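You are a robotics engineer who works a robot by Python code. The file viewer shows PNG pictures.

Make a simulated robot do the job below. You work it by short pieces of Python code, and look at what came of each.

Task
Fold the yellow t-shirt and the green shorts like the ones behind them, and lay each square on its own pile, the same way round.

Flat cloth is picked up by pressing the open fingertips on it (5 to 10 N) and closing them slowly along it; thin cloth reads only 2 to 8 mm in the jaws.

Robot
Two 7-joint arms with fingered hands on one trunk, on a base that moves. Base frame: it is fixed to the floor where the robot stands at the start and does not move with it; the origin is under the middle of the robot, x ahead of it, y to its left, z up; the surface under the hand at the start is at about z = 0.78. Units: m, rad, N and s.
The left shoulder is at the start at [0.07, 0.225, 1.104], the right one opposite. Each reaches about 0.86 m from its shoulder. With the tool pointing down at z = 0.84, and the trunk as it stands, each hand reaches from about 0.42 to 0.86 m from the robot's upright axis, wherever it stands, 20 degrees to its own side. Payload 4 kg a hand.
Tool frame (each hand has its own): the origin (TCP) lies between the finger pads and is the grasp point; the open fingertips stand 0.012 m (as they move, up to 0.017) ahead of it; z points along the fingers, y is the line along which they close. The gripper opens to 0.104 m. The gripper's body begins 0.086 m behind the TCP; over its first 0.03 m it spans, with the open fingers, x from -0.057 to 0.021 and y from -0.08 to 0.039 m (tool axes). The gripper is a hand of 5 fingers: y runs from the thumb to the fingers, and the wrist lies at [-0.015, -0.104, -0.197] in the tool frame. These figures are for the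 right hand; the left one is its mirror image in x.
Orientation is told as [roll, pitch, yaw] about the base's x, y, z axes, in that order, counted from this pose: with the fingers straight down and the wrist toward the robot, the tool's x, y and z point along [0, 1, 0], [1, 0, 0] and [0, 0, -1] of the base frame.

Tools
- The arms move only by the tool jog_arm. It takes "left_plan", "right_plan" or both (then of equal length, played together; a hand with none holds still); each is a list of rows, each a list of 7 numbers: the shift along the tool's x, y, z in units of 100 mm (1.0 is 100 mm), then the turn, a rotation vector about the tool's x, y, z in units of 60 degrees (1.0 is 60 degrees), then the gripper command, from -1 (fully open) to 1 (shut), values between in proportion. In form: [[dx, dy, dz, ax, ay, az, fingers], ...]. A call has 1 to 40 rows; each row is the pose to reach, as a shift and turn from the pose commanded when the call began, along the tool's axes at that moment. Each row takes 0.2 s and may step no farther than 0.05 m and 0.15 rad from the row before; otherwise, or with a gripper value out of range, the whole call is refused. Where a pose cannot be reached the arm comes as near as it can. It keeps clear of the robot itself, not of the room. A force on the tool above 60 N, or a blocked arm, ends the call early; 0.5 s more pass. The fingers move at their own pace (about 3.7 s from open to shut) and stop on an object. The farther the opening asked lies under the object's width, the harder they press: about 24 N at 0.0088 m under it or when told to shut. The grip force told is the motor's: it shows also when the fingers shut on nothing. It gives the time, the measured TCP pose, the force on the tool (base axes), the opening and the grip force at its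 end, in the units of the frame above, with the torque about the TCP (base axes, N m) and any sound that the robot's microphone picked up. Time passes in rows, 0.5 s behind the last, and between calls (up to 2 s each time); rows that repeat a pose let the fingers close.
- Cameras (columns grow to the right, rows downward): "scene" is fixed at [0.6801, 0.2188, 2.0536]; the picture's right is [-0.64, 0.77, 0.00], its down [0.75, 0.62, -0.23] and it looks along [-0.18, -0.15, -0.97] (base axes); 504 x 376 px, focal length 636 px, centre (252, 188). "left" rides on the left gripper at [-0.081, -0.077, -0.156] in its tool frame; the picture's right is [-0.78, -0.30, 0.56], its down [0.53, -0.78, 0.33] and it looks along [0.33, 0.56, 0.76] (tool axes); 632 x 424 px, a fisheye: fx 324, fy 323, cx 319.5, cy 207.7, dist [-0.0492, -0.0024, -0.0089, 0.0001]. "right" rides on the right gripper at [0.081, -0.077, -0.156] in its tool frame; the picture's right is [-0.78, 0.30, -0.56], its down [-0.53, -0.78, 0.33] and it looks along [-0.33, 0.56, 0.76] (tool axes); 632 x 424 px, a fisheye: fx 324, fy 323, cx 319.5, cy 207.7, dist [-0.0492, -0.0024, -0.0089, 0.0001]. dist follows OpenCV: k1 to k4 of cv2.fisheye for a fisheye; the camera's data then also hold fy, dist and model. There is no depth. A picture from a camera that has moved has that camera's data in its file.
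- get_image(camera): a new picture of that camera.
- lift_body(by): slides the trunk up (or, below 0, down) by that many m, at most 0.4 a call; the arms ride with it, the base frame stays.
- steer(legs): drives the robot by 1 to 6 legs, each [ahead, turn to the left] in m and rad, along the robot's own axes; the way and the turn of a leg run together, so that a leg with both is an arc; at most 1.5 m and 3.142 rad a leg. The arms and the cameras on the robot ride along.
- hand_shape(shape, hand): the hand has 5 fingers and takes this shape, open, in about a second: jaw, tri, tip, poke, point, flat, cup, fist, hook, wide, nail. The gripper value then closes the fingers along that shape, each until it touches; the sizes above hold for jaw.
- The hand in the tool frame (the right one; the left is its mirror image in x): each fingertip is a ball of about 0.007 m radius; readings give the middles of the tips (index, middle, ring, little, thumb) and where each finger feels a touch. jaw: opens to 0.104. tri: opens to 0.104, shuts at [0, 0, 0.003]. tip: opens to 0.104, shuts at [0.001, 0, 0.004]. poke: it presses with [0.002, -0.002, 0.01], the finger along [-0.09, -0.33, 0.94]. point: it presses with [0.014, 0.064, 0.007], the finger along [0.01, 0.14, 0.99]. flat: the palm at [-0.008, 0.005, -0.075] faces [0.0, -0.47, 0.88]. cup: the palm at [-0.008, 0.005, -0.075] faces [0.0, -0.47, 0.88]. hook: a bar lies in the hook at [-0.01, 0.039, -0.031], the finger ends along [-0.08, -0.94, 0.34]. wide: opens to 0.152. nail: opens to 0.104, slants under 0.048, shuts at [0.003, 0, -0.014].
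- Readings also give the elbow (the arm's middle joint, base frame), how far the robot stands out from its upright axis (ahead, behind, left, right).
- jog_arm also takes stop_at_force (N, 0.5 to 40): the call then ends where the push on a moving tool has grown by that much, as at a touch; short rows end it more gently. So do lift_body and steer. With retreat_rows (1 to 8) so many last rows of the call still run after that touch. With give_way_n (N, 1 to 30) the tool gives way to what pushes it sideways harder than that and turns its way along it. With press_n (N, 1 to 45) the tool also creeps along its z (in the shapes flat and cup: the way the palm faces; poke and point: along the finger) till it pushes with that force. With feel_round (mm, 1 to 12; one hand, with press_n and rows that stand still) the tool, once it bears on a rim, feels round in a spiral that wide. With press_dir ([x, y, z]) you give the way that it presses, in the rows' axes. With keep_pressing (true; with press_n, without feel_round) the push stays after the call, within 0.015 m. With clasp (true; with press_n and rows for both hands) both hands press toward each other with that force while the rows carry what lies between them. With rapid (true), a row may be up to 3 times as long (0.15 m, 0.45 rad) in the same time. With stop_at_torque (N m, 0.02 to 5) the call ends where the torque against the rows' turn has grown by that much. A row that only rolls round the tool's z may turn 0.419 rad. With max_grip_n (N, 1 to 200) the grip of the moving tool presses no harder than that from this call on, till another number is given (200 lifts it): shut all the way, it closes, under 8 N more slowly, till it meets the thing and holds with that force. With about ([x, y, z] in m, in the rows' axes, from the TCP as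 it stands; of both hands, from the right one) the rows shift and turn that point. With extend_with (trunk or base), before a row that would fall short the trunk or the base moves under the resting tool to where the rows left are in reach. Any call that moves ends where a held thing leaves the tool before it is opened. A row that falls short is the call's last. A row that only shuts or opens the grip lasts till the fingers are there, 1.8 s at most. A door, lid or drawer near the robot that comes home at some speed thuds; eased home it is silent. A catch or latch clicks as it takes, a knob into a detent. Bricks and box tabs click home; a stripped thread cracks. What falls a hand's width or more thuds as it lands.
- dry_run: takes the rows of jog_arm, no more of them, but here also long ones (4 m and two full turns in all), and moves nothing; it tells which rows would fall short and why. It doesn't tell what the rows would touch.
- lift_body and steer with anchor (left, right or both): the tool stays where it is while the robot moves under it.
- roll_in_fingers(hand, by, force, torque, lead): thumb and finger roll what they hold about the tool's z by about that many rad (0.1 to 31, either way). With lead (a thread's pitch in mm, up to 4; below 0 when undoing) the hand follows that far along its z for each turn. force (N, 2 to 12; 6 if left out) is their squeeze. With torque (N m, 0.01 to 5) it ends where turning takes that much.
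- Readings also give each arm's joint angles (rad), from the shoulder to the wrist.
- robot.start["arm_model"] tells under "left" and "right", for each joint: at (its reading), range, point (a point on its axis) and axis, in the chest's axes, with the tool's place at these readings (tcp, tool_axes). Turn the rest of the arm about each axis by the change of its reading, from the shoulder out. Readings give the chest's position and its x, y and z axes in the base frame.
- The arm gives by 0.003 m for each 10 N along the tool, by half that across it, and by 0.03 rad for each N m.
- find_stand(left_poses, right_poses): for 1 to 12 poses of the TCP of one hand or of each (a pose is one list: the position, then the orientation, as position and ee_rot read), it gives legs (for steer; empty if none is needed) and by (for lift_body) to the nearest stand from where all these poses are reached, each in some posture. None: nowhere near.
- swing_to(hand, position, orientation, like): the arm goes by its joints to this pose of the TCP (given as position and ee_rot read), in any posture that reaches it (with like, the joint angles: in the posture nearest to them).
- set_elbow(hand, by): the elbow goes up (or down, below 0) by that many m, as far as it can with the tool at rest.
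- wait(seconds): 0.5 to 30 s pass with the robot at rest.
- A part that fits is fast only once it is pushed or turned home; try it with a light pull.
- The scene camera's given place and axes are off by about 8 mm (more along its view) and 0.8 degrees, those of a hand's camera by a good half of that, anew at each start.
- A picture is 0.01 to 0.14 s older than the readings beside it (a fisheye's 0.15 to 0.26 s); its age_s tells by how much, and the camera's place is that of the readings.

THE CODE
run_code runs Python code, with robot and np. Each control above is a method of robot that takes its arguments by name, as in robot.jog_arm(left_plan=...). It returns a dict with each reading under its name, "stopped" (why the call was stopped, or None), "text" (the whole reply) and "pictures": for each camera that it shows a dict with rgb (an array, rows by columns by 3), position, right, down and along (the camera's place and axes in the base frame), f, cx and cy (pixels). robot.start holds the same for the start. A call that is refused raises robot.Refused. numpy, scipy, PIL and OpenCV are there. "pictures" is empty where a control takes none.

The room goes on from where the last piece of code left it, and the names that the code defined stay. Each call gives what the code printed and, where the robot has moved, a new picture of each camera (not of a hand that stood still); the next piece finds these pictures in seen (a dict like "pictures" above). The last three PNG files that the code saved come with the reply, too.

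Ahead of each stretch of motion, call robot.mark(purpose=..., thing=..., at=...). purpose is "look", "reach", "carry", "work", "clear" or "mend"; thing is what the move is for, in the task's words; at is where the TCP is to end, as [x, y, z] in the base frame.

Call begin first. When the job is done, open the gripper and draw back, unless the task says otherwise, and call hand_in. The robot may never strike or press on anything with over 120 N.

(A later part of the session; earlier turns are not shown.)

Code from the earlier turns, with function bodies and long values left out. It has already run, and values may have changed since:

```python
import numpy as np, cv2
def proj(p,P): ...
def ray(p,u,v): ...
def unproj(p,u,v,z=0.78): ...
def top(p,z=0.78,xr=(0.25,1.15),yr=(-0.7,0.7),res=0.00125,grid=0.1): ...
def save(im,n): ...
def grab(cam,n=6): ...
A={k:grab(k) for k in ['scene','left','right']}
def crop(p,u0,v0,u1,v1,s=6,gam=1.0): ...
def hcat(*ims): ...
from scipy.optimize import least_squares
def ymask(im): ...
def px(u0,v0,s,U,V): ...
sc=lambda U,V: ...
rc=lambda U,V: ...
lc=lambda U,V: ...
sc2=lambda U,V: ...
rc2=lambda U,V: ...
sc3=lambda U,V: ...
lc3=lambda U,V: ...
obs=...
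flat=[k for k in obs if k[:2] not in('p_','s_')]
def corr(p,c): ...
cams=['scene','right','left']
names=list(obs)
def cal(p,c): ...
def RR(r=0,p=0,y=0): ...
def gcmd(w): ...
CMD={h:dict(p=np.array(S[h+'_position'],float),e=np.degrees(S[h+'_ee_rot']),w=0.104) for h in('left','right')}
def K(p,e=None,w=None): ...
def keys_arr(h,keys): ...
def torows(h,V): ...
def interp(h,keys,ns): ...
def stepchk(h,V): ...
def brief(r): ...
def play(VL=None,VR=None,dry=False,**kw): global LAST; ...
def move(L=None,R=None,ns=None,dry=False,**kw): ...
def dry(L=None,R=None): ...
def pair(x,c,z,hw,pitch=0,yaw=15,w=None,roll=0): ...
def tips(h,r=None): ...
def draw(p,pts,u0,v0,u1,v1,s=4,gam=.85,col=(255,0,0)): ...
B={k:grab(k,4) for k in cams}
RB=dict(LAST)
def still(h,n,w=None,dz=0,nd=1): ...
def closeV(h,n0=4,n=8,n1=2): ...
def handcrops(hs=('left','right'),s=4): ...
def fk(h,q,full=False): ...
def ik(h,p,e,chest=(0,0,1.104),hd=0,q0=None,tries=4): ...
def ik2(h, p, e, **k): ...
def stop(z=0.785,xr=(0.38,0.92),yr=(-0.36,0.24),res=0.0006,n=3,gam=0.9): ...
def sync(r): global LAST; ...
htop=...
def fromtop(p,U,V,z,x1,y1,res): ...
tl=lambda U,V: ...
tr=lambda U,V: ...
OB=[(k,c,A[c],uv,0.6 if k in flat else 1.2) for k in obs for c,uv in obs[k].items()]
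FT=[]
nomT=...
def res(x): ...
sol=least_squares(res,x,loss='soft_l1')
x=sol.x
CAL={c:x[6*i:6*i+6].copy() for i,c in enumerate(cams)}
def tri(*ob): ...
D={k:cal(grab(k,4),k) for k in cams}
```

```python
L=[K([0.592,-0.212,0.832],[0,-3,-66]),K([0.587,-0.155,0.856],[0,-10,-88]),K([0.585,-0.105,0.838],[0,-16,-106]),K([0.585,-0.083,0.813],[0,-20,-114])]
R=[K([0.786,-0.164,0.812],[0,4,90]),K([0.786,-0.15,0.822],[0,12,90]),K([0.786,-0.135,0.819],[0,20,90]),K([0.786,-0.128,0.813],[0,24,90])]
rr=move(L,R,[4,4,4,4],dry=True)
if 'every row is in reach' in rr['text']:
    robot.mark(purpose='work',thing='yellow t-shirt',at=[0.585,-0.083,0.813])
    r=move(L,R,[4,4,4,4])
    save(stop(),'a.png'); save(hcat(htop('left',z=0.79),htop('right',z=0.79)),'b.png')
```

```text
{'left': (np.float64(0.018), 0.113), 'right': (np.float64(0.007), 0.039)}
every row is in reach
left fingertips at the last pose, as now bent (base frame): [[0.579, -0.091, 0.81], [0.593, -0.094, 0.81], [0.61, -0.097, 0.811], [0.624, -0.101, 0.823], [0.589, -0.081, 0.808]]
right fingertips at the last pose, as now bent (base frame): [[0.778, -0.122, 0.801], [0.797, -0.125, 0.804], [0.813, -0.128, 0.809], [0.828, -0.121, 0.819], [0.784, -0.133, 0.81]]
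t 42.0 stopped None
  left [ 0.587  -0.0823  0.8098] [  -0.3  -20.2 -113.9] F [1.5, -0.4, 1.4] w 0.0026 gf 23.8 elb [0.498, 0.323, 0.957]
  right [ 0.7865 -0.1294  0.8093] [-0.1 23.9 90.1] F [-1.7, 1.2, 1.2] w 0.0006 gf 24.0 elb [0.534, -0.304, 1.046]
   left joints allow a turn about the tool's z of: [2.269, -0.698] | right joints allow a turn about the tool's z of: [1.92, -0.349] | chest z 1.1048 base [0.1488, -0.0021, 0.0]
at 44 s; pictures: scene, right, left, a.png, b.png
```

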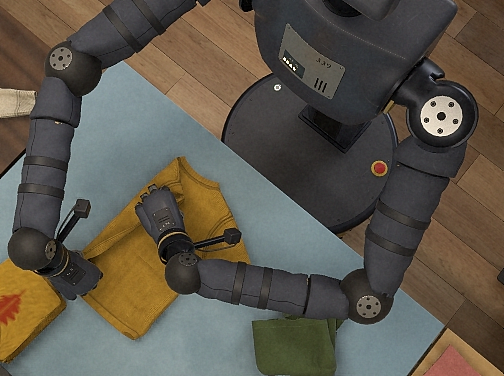

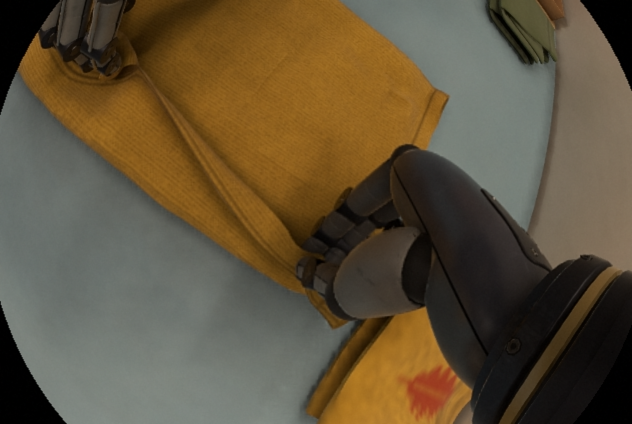

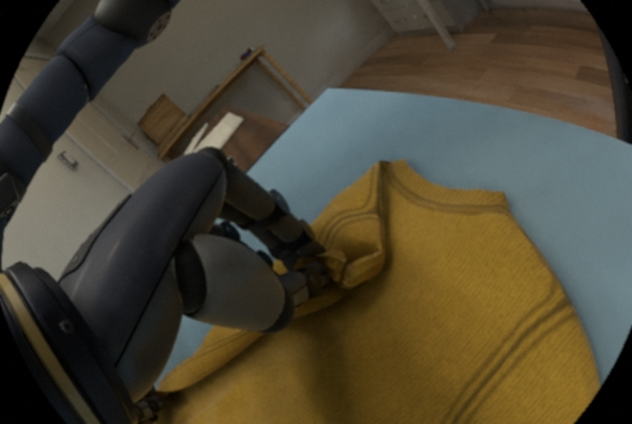

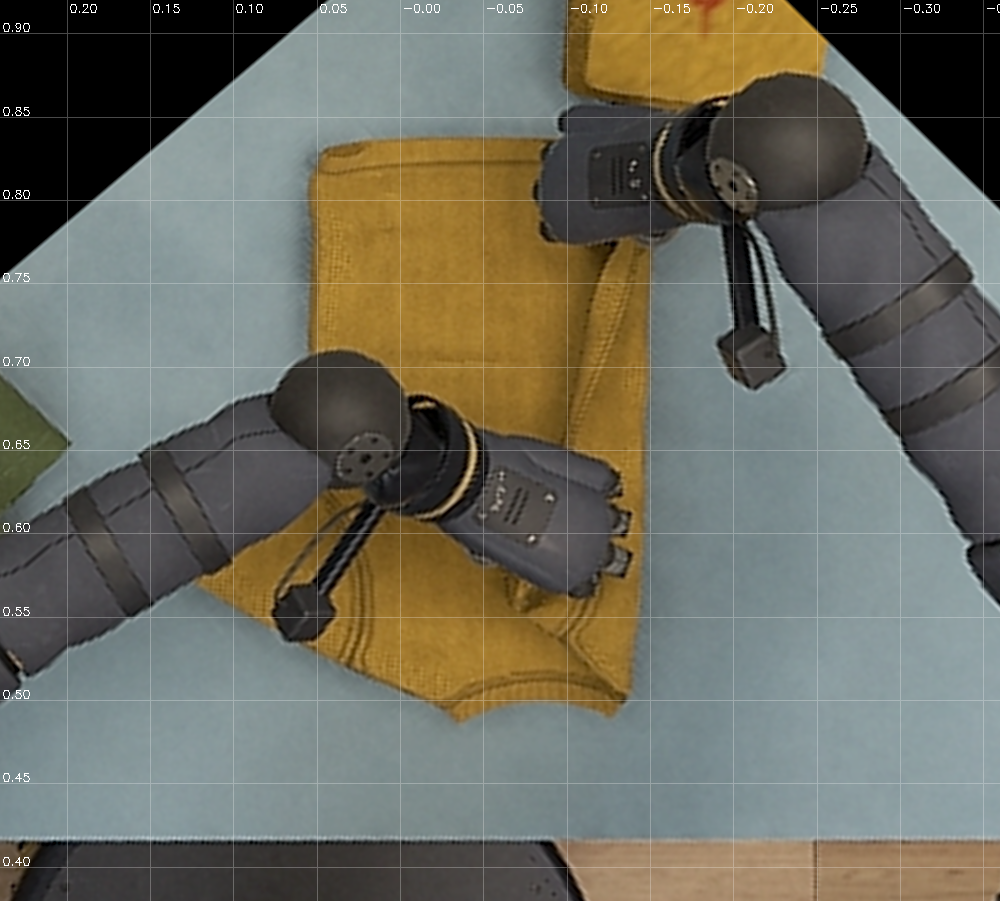

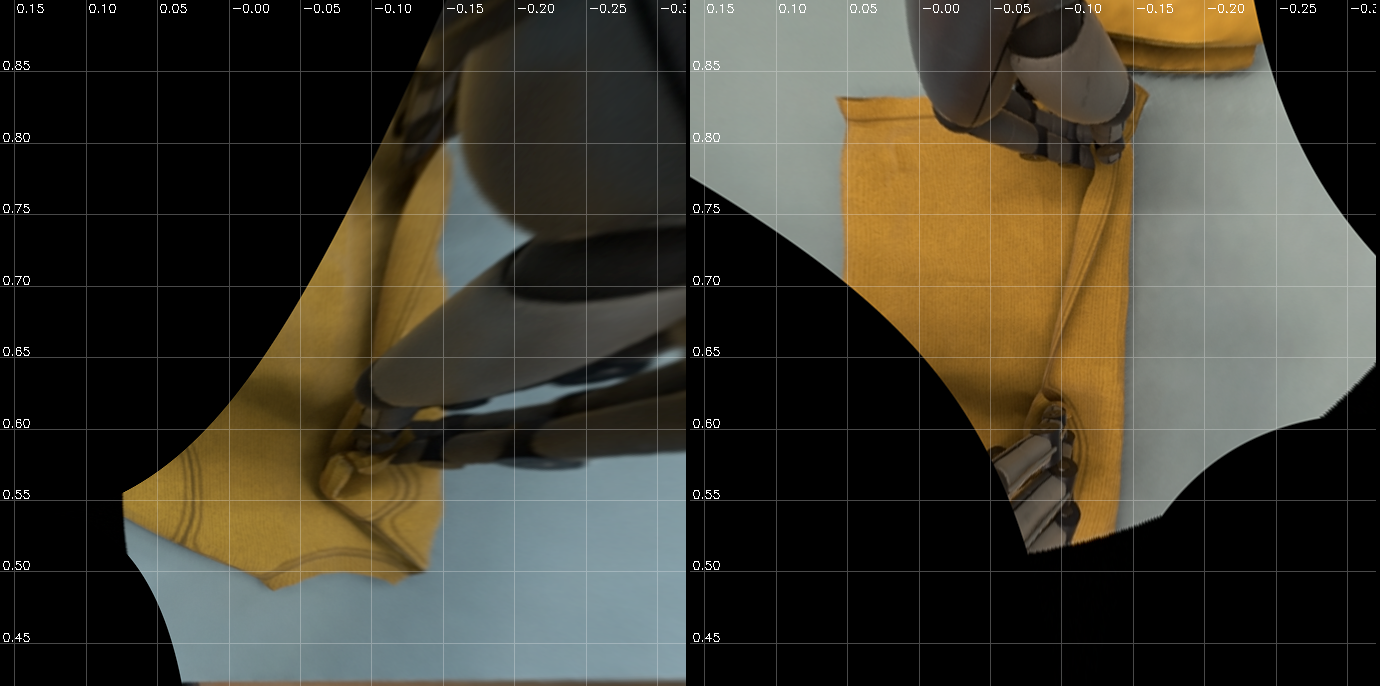

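```python
L=[K([0.579,-0.097,0.813],[0,-20,-114],0.0),K([0.581,-0.088,0.815],[0,-20,-114],0.03)]
R=[K([0.786,-0.124,0.812],[0,24,90],0.0),K([0.786,-0.098,0.812],[0,18,90],0.03)]
r=move(L,R,[3,7])
save(stop(),'a.png'); save(handcrops(),'b.png')
```

```text
!! resync right [ 0.0007 -0.0015 -0.004 ]
t 45.8 stopped None
  left [ 0.5825 -0.087   0.8124] [  -0.3  -20.1 -113.9] F [0.2, -1.0, -1.2] w 0.0294 gf 0.1 elb [0.498, 0.321, 0.957]
  right [ 0.7867 -0.0995  0.808 ] [ 0.1 18.3 90.1] F [-0.8, 1.6, 0.0] w 0.0301 gf 0.0 elb [0.535, -0.295, 1.038]
   left joints allow a turn about the tool's z of: [2.269, -3.491] | right joints allow a turn about the tool's z of: [1.745, -0.349] | chest z 1.1048 base [0.1488, -0.0021, 0.0]
at 46 s; pictures: scene, right, left, a.png, b.png
```

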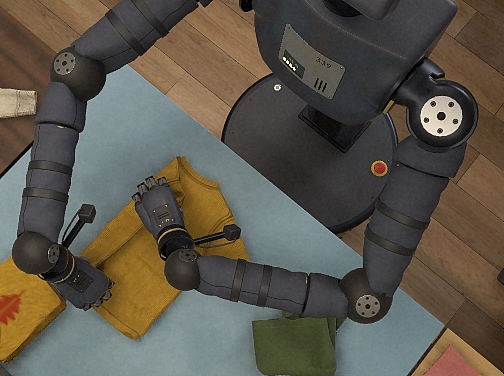

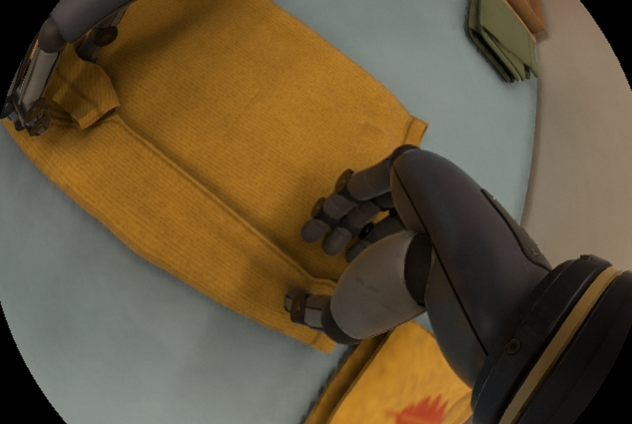

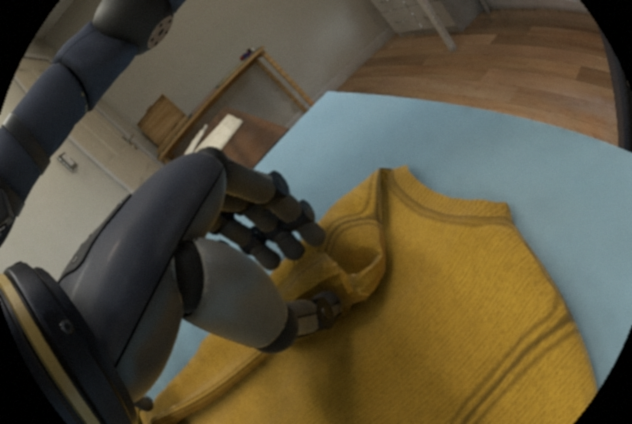

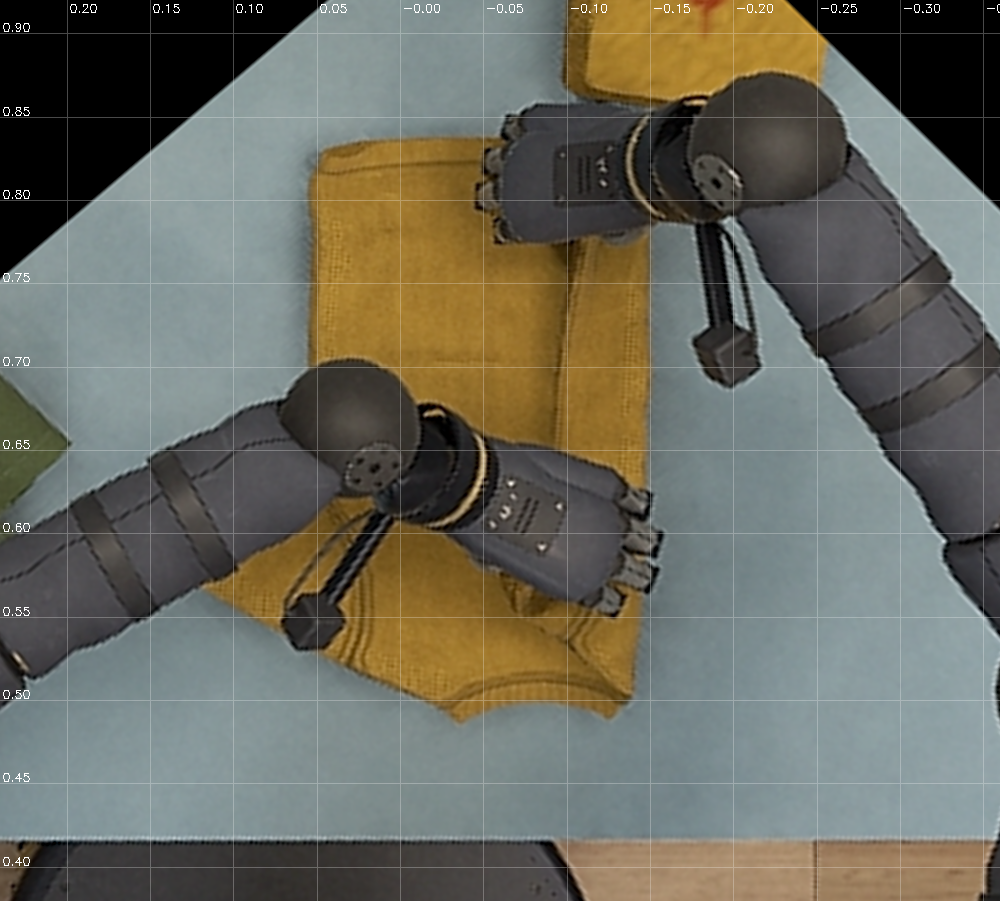

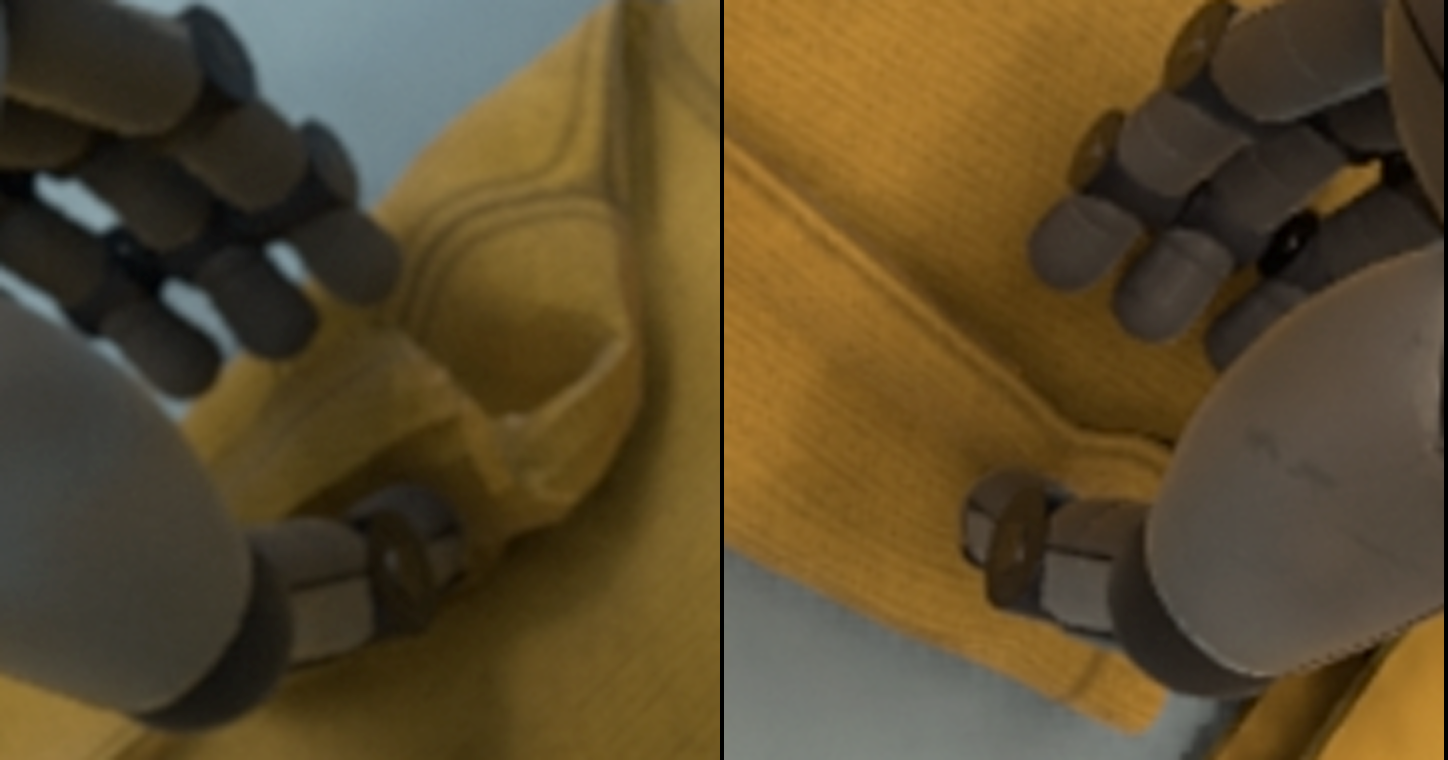

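```python
L=[K([0.588,-0.068,0.810],[0,-5,-112],0.034),K([0.603,-0.015,0.812],[0,0,-108],0.034),K([0.64,0.03,0.87],[0,0,-100],0.032),K([0.70,0.05,0.90],[0,0,-95],0.03)]
R=[K([0.786,-0.094,0.83],[0,14,90],0.03),K([0.775,-0.10,0.87],[0,6,88]),K([0.72,-0.16,0.895],[0,0,82]),K([0.64,-0.21,0.90],[0,0,75])]
rr=move(L,R,[3,4,4,4],dry=True)
if 'every row is in reach' in rr['text']:
    r=move(L,R,[3,4,4,4])
    save(stop(),'a.png'); save(hcat(htop('left',z=0.79),htop('right',z=0.79)),'b.png')
```

```text
{'left': (np.float64(0.024), 0.119), 'right': (np.float64(0.031), 0.043)}
every row is in reach
left fingertips at the last pose, as now bent (base frame): [[0.694, 0.03, 0.893], [0.711, 0.028, 0.893], [0.727, 0.026, 0.897], [0.741, 0.023, 0.909], [0.704, 0.074, 0.894]]
right fingertips at the last pose, as now bent (base frame): [[0.64, -0.187, 0.897], [0.656, -0.192, 0.897], [0.672, -0.196, 0.901], [0.687, -0.198, 0.913], [0.634, -0.232, 0.898]]
t 49.2 stopped None
  left [0.7018 0.0511 0.897 ] [  0.1   0.  -95.2] F [-0.1, -0.4, -0.3] w 0.0317 gf 0.0 elb [0.51, 0.375, 1.0619]
  right [ 0.6391 -0.21    0.9001] [ 0.  -0.2 74.9] F [-0.2, 2.3, 0.8] w 0.0301 gf 0.1 elb [0.385, -0.506, 1.052]
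   left joints allow a turn about the tool's z of: [2.094, -3.665] | right joints allow a turn about the tool's z of: [3.142, -2.618] | chest z 1.1039 base [0.1488, -0.0021, 0.0]
at 49 s; pictures: scene, right, left, a.png, b.png
```

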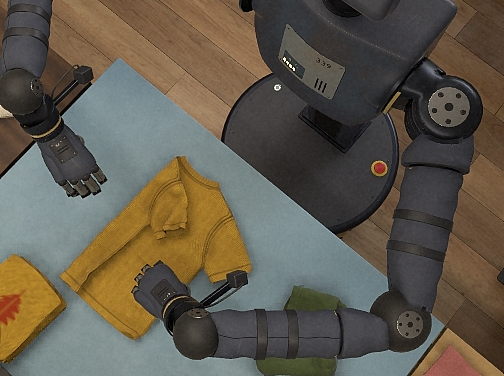

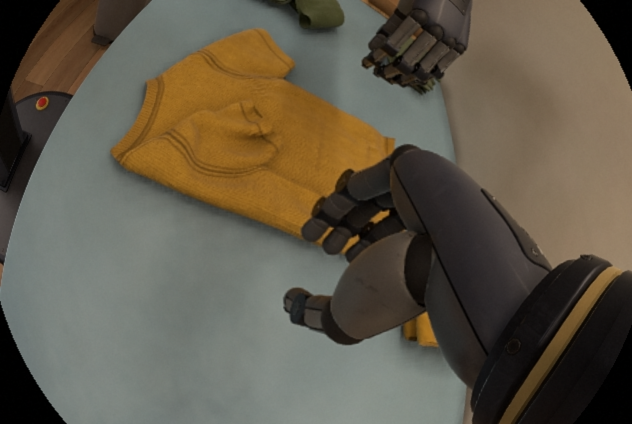

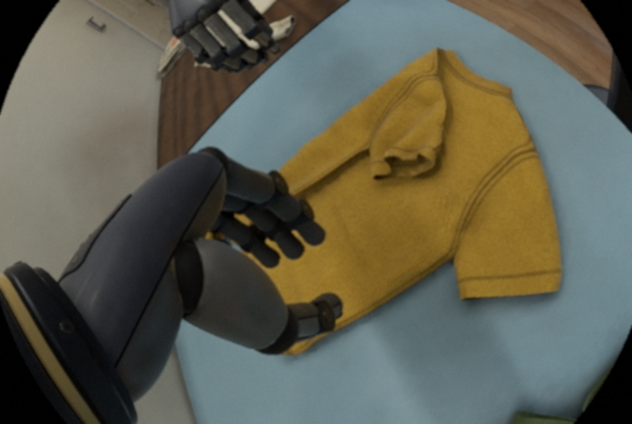

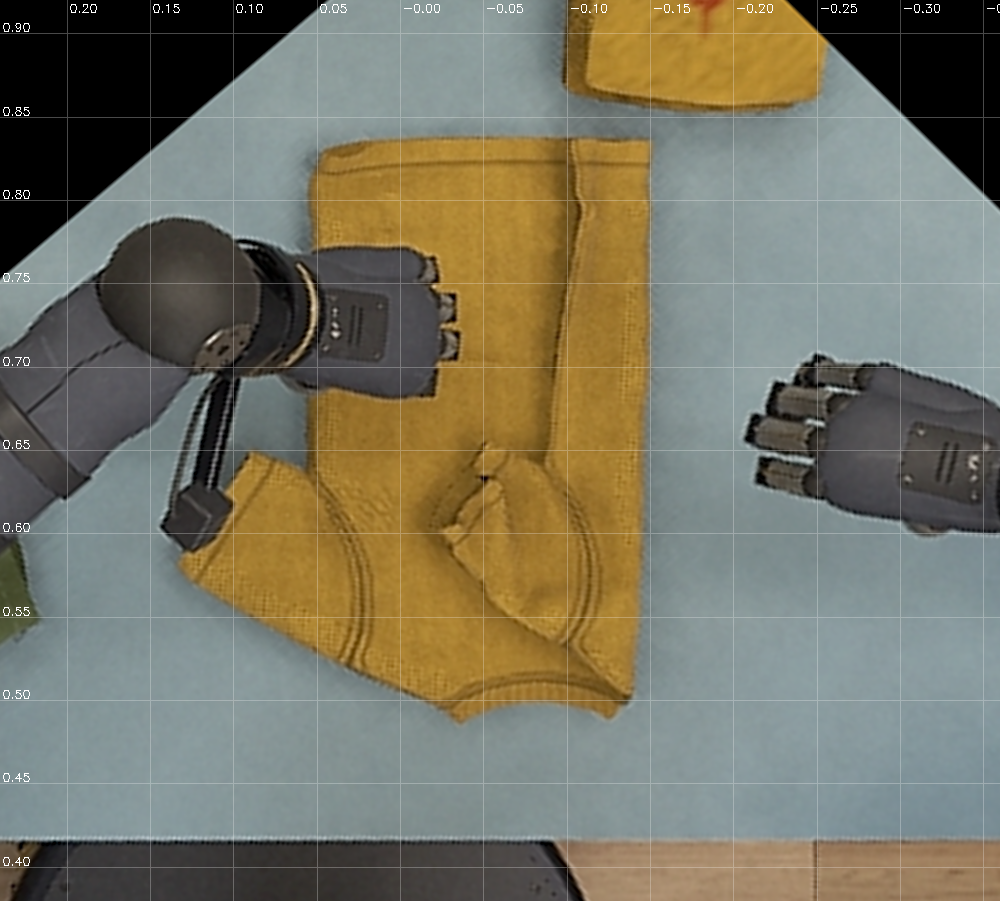

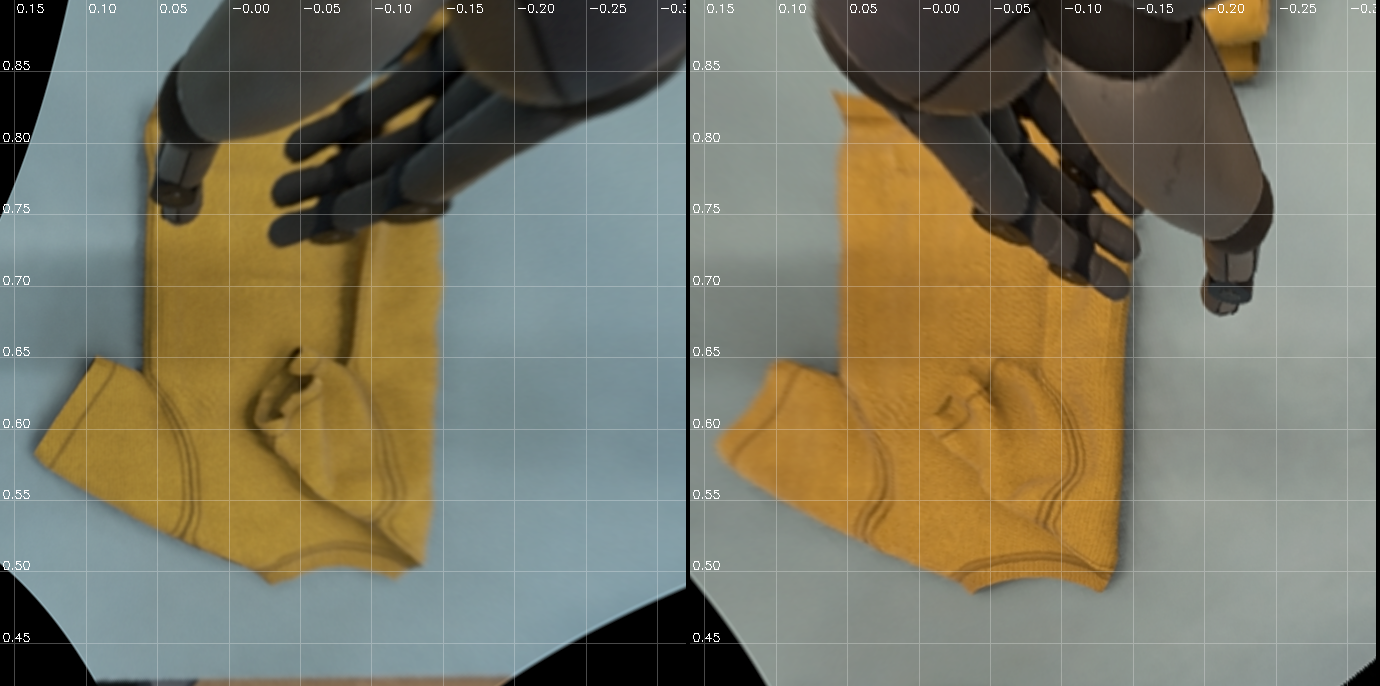

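```python
L=[K([0.775,0.036,0.875],[0,0,-91],0.03),K([0.786,0.034,0.835],[0,0,-90]),K([0.786,0.034,0.798],[0,0,-90])]
R=[K([0.60,-0.03,0.885],[0,0,64],0.032),K([0.592,0.088,0.84],[0,0,58]),K([0.592,0.093,0.798],[0,0,58])]
rr=move(L,R,[6,5,4],dry=True)
if 'every row is in reach' in rr['text']:
    robot.mark(purpose='reach',thing='yellow t-shirt',at=[0.592,0.093,0.793])
    r=move(L,R,[6,5,4])
    save(handcrops(),'a.png')
```

```text
{'left': (np.float64(0.019), 0.016), 'right': (np.float64(0.041), 0.043)}
every row is in reach
left fingertips at the last pose, as now bent (base frame): [[0.781, 0.013, 0.791], [0.798, 0.013, 0.791], [0.815, 0.012, 0.795], [0.829, 0.01, 0.807], [0.787, 0.058, 0.792]]
right fingertips at the last pose, as now bent (base frame): [[0.598, 0.115, 0.794], [0.612, 0.106, 0.794], [0.627, 0.097, 0.798], [0.641, 0.09, 0.81], [0.579, 0.073, 0.795]]
!! resync left [ 0.0018  0.0014 -0.0033]
t 52.6 stopped None
  left [0.7878 0.0354 0.7947] [ -0.1  -0.1 -90.3] F [1.1, 0.0, 1.4] w 0.0317 gf 0.1 elb [0.532, 0.289, 1.022]
  right [0.5911 0.0929 0.7977] [ 0.1  0.2 58.1] F [-0.3, 3.0, 0.4] w 0.0323 gf 0.0 elb [0.511, -0.311, 0.976]
   left joints allow a turn about the tool's z of: [0.349, -3.142] | right joints allow a turn about the tool's z of: [2.269, -2.094] | chest z 1.1049 base [0.1488, -0.0021, 0.0]
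at 53 s; pictures: scene, right, left, a.png
```

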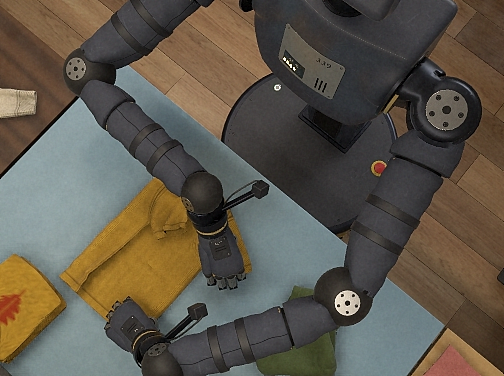

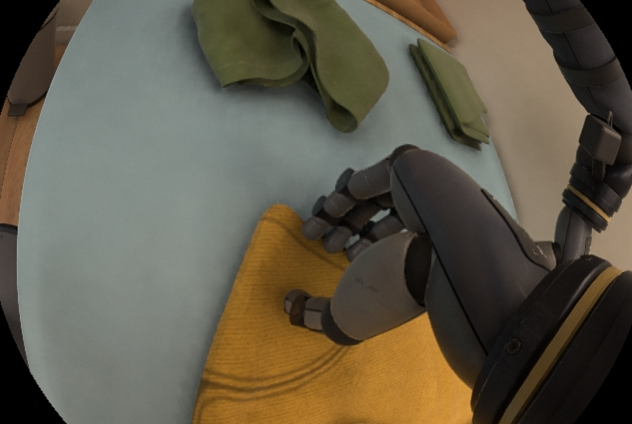

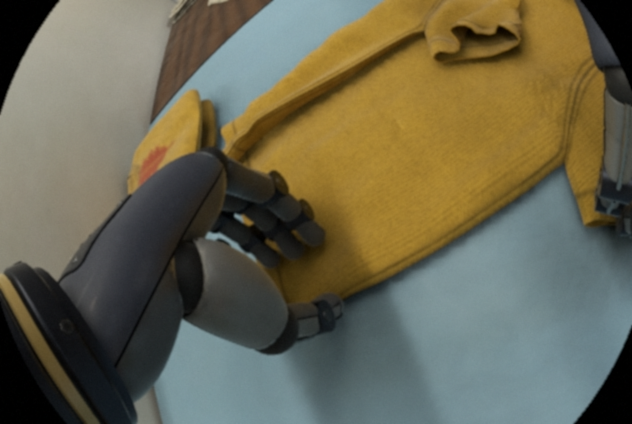

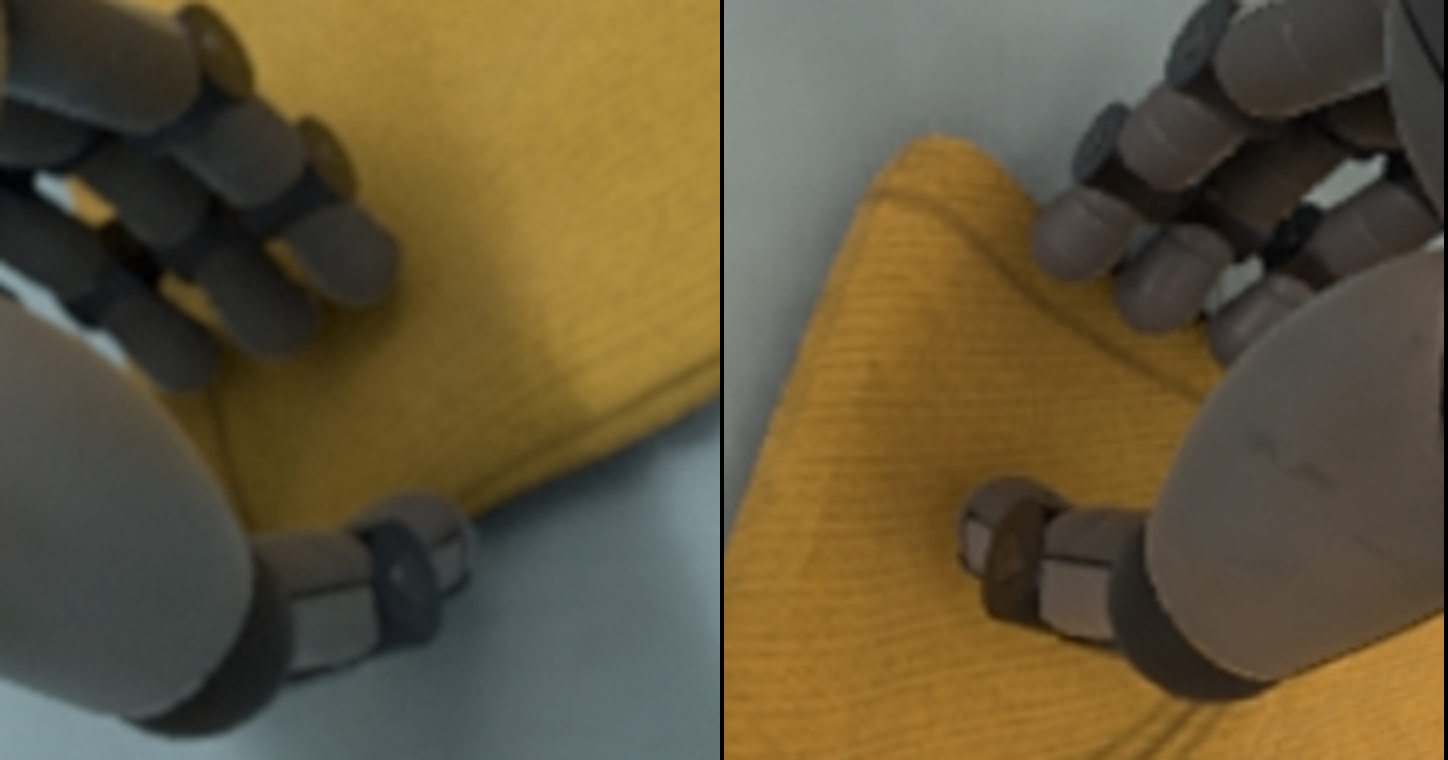

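```python
_play=play
def play(VL=None,VR=None,dry=False,**kw):
    r=_play(VL,VR,dry=dry,**kw)
    if not dry and 'press_n' not in kw:
        for h,V in(('left',VL),('right',VR)):
            if V is not None and abs(r[h+'_wrist_force'][2])<3.5: CMD[h]['p']=np.array(r[h+'_position'])
    return r
r=play(closeV('left',4,6,2),closeV('right',4,6,2),press_n=8)
save(handcrops(),'a.png'); save(stop(),'b.png'); save(hcat(htop('left',z=0.785),htop('right',z=0.785)),'c.png')
```

```text
t 56.1 stopped None
  left [0.7875 0.0335 0.792 ] [  0.1  -0.5 -90.3] F [2.3, -1.2, 8.9] w 0.0061 gf 24.1 elb [0.532, 0.287, 1.019]
  right [0.5909 0.0939 0.7927] [ 0.1 -0.3 58.1] F [-1.9, 3.2, 8.8] w 0.0058 gf 23.9 elb [0.509, -0.311, 0.972]
   left joints allow a turn about the tool's z of: [0.349, -3.142] | right joints allow a turn about the tool's z of: [2.269, -2.094] | chest z 1.1049 base [0.1488, -0.0021, 0.0]
at 56 s; pictures: scene, right, left, a.png, b.png, c.png
```

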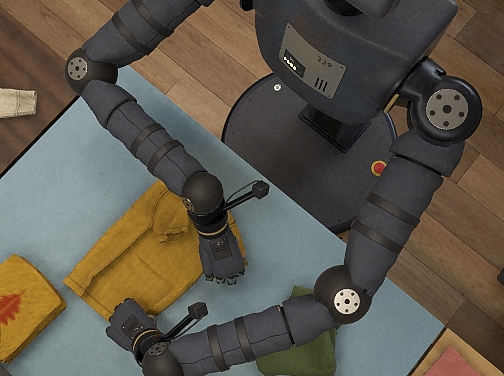

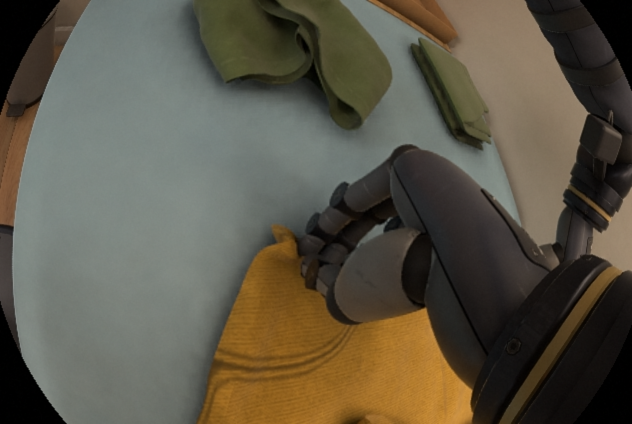

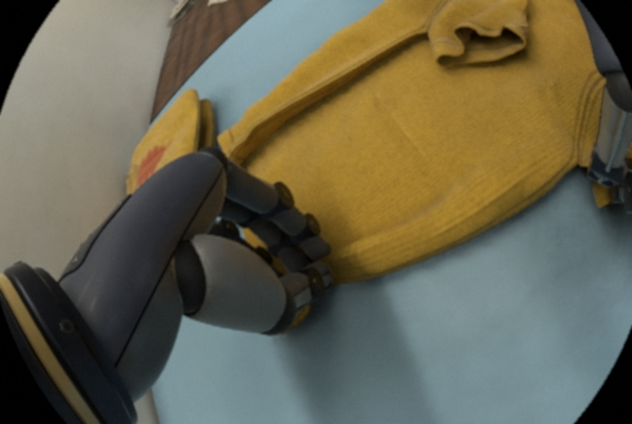

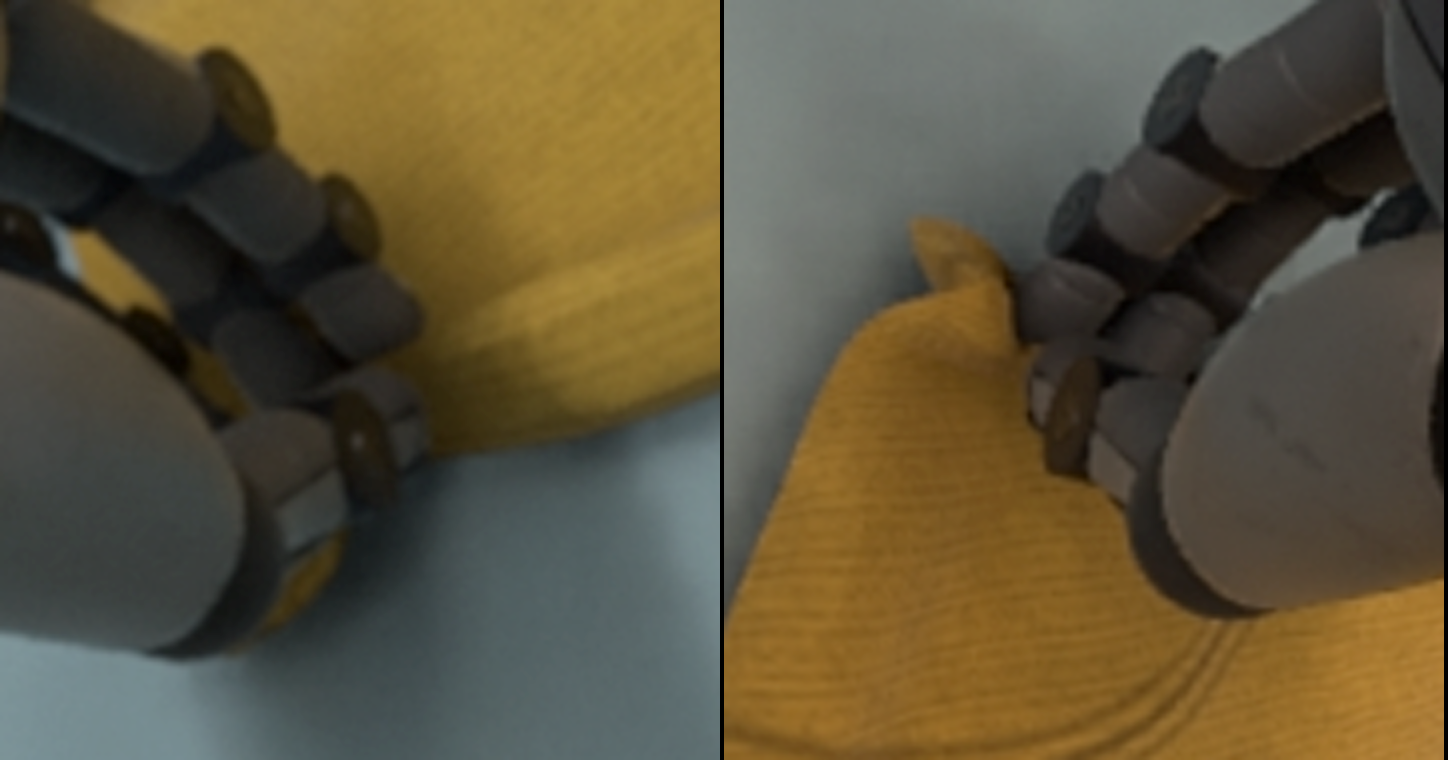

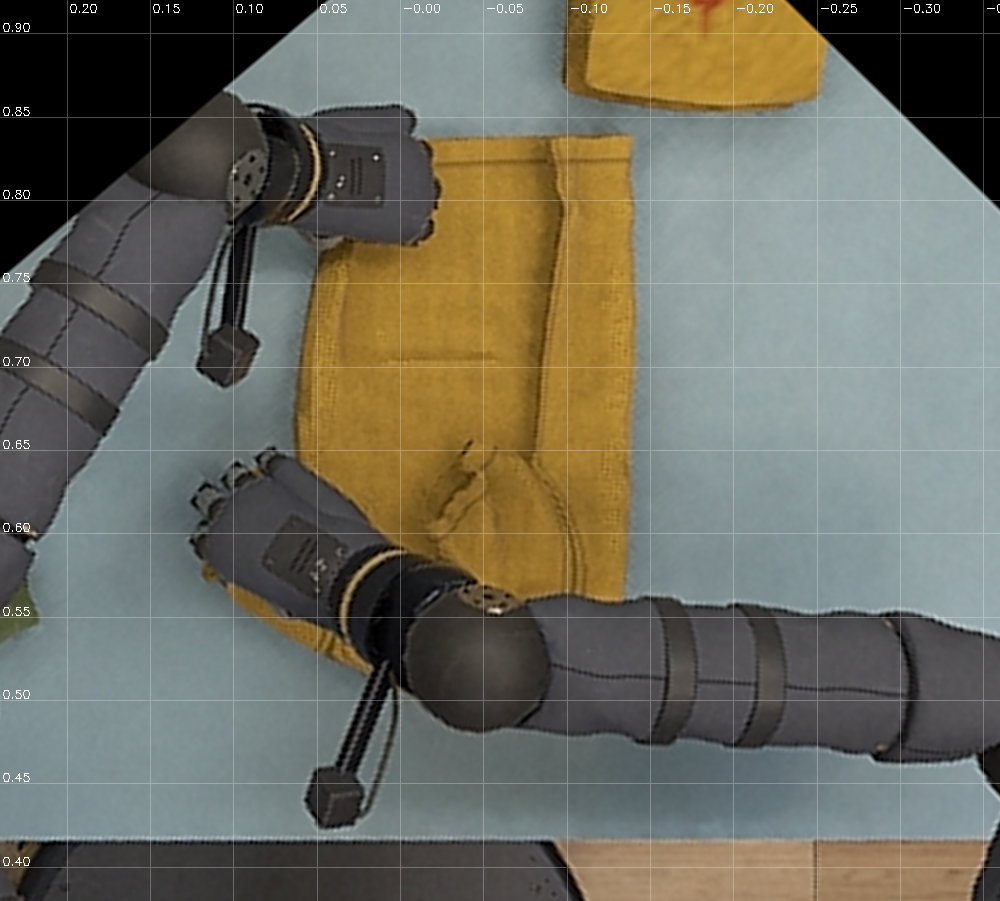

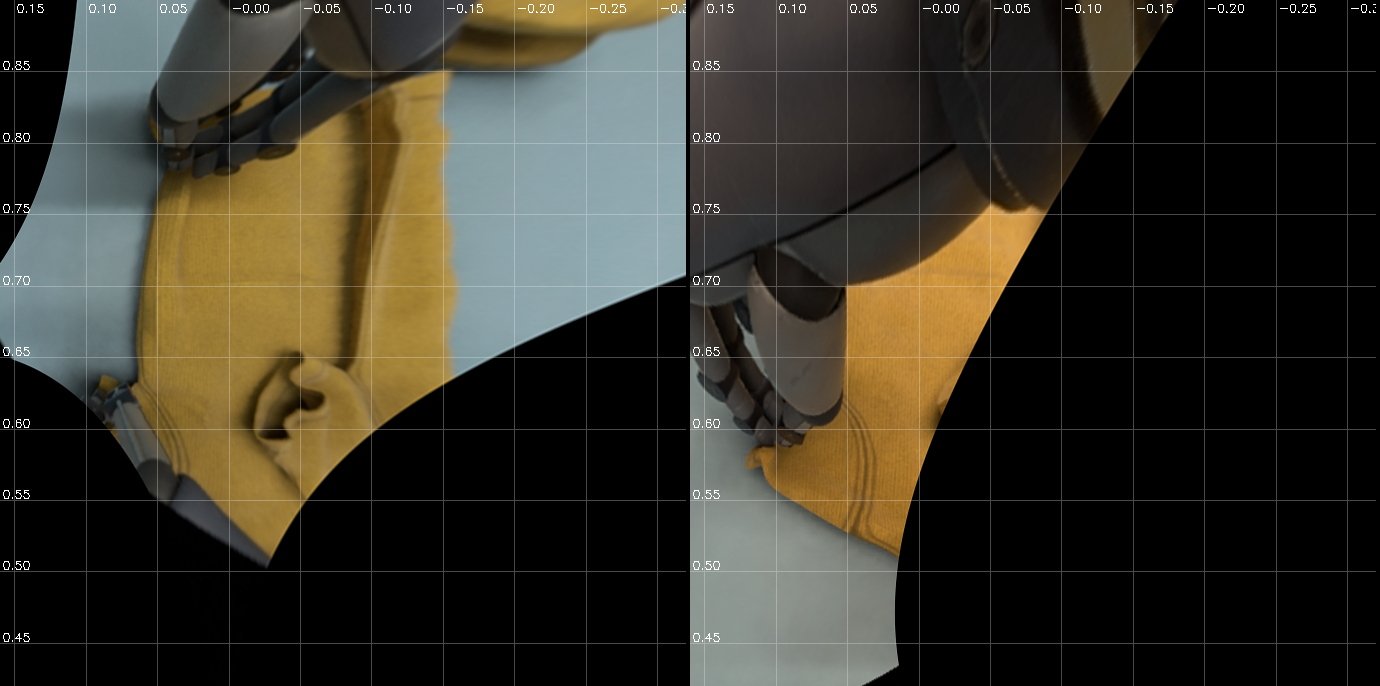

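```python
R=[K([0.588,0.077,0.832],[0,-3,68]),K([0.583,0.022,0.858],[0,-10,89]),K([0.580,-0.024,0.842],[0,-16,106]),K([0.579,-0.044,0.821],[0,-20,114])]
L=[K([0.787,0.029,0.812],[0,4,-90]),K([0.787,0.010,0.823],[0,12,-90]),K([0.787,-0.010,0.820],[0,19,-90]),K([0.787,-0.020,0.815],[0,22,-90])]
rr=move(L,R,[4,4,4,4],dry=True)
if 'every row is in reach' in rr['text']:
    robot.mark(purpose='work',thing='yellow t-shirt',at=[0.579,-0.044,0.821])
    r=move(L,R,[4,4,4,4])
    save(stop(),'a.png'); save(hcat(htop('left',z=0.79),htop('right',z=0.79)),'b.png')
```

```text
{'left': (np.float64(0.008), 0.039), 'right': (np.float64(0.017), 0.108)}
every row is in reach
left fingertips at the last pose, as now bent (base frame): [[0.78, -0.027, 0.806], [0.798, -0.026, 0.806], [0.815, -0.024, 0.81], [0.83, -0.031, 0.821], [0.785, -0.014, 0.813]]
right fingertips at the last pose, as now bent (base frame): [[0.571, -0.038, 0.82], [0.586, -0.033, 0.82], [0.603, -0.029, 0.821], [0.618, -0.025, 0.833], [0.581, -0.046, 0.82]]
t 59.8 stopped None
  left [ 0.787  -0.019   0.8124] [ -0.1  22.2 -89.9] F [1.8, 1.0, -0.4] w 0.0019 gf 23.9 elb [0.542, 0.171, 1.0641]
  right [ 0.5799 -0.0454  0.8203] [  0.  -19.9 114.1] F [-1.4, 0.6, 0.6] w 0.0022 gf 24.1 elb [0.45, -0.418, 0.969]
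   left joints allow a turn about the tool's z of: [0.0, -1.745] | right joints allow a turn about the tool's z of: [3.491, -2.269] | chest z 1.1056 base [0.1488, -0.0021, 0.0]
at 60 s; pictures: scene, right, left, a.png, b.png
```

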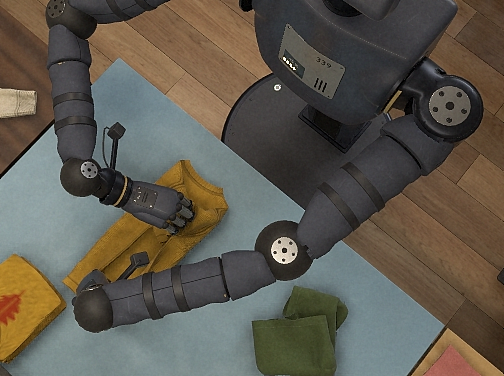

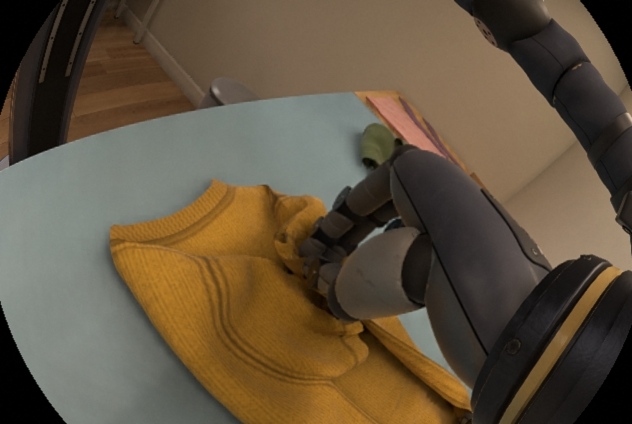

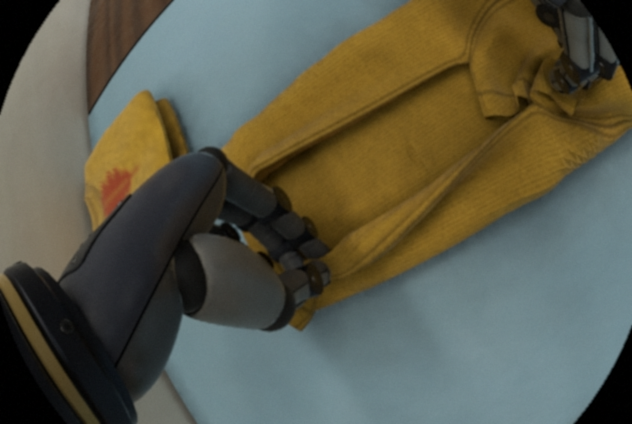

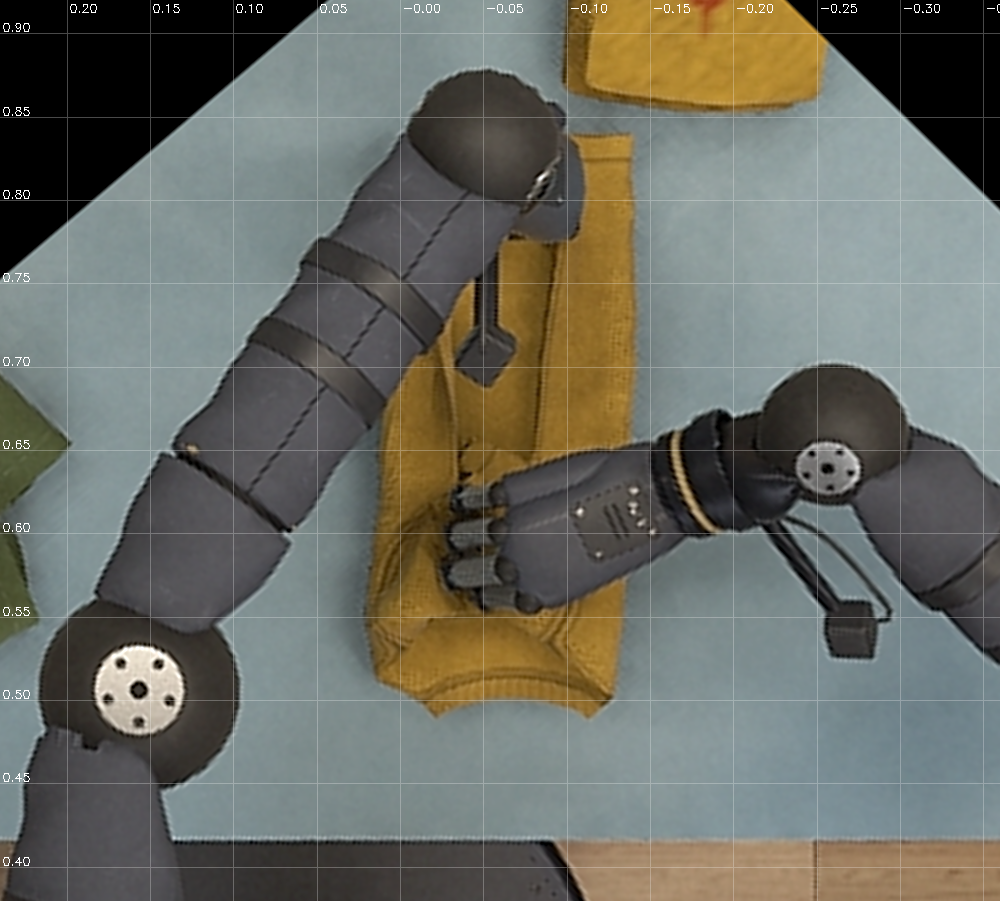

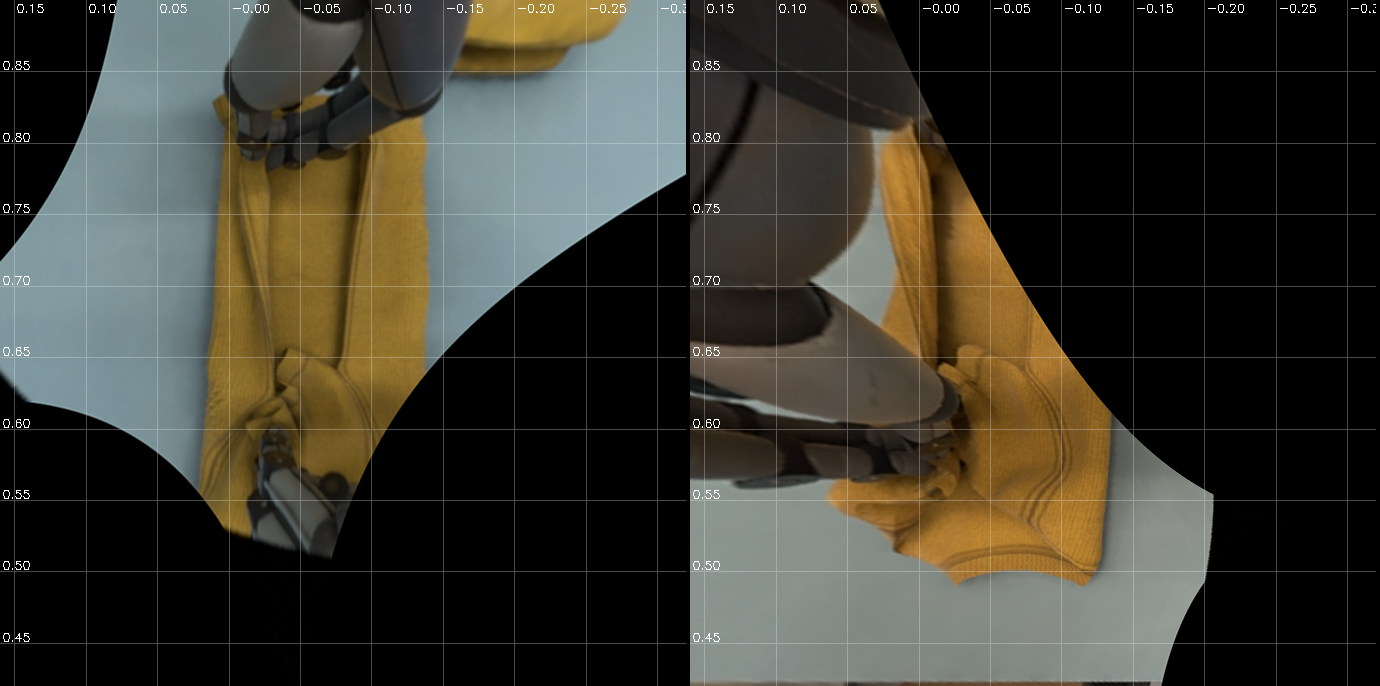

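```python
r=move([K([0.787,-0.026,0.813],[0,22,-90])],[K([0.585,-0.071,0.821],[0,-20,114])],[4])
save(stop(),'a.png'); save(hcat(htop('left',z=0.79),htop('right',z=0.79)),'b.png')
```

```text
t 61.7 stopped None
  left [ 0.787  -0.0261  0.8129] [ -0.1  22.1 -89.9] F [0.9, 1.4, 0.6] w 0.0019 gf 23.6 elb [0.541, 0.161, 1.064]
  right [ 0.5847 -0.0713  0.82  ] [ 1.00e-01 -1.99e+01  1.14e+02] F [-0.4, 2.4, 0.2] w 0.001 gf 23.8 elb [0.441, -0.43, 0.972]
   left joints allow a turn about the tool's z of: [0.0, -1.92] | right joints allow a turn about the tool's z of: [3.665, -2.094] | chest z 1.1056 base [0.1488, -0.0021, 0.0]
at 62 s; pictures: scene, right, left, a.png, b.png
```

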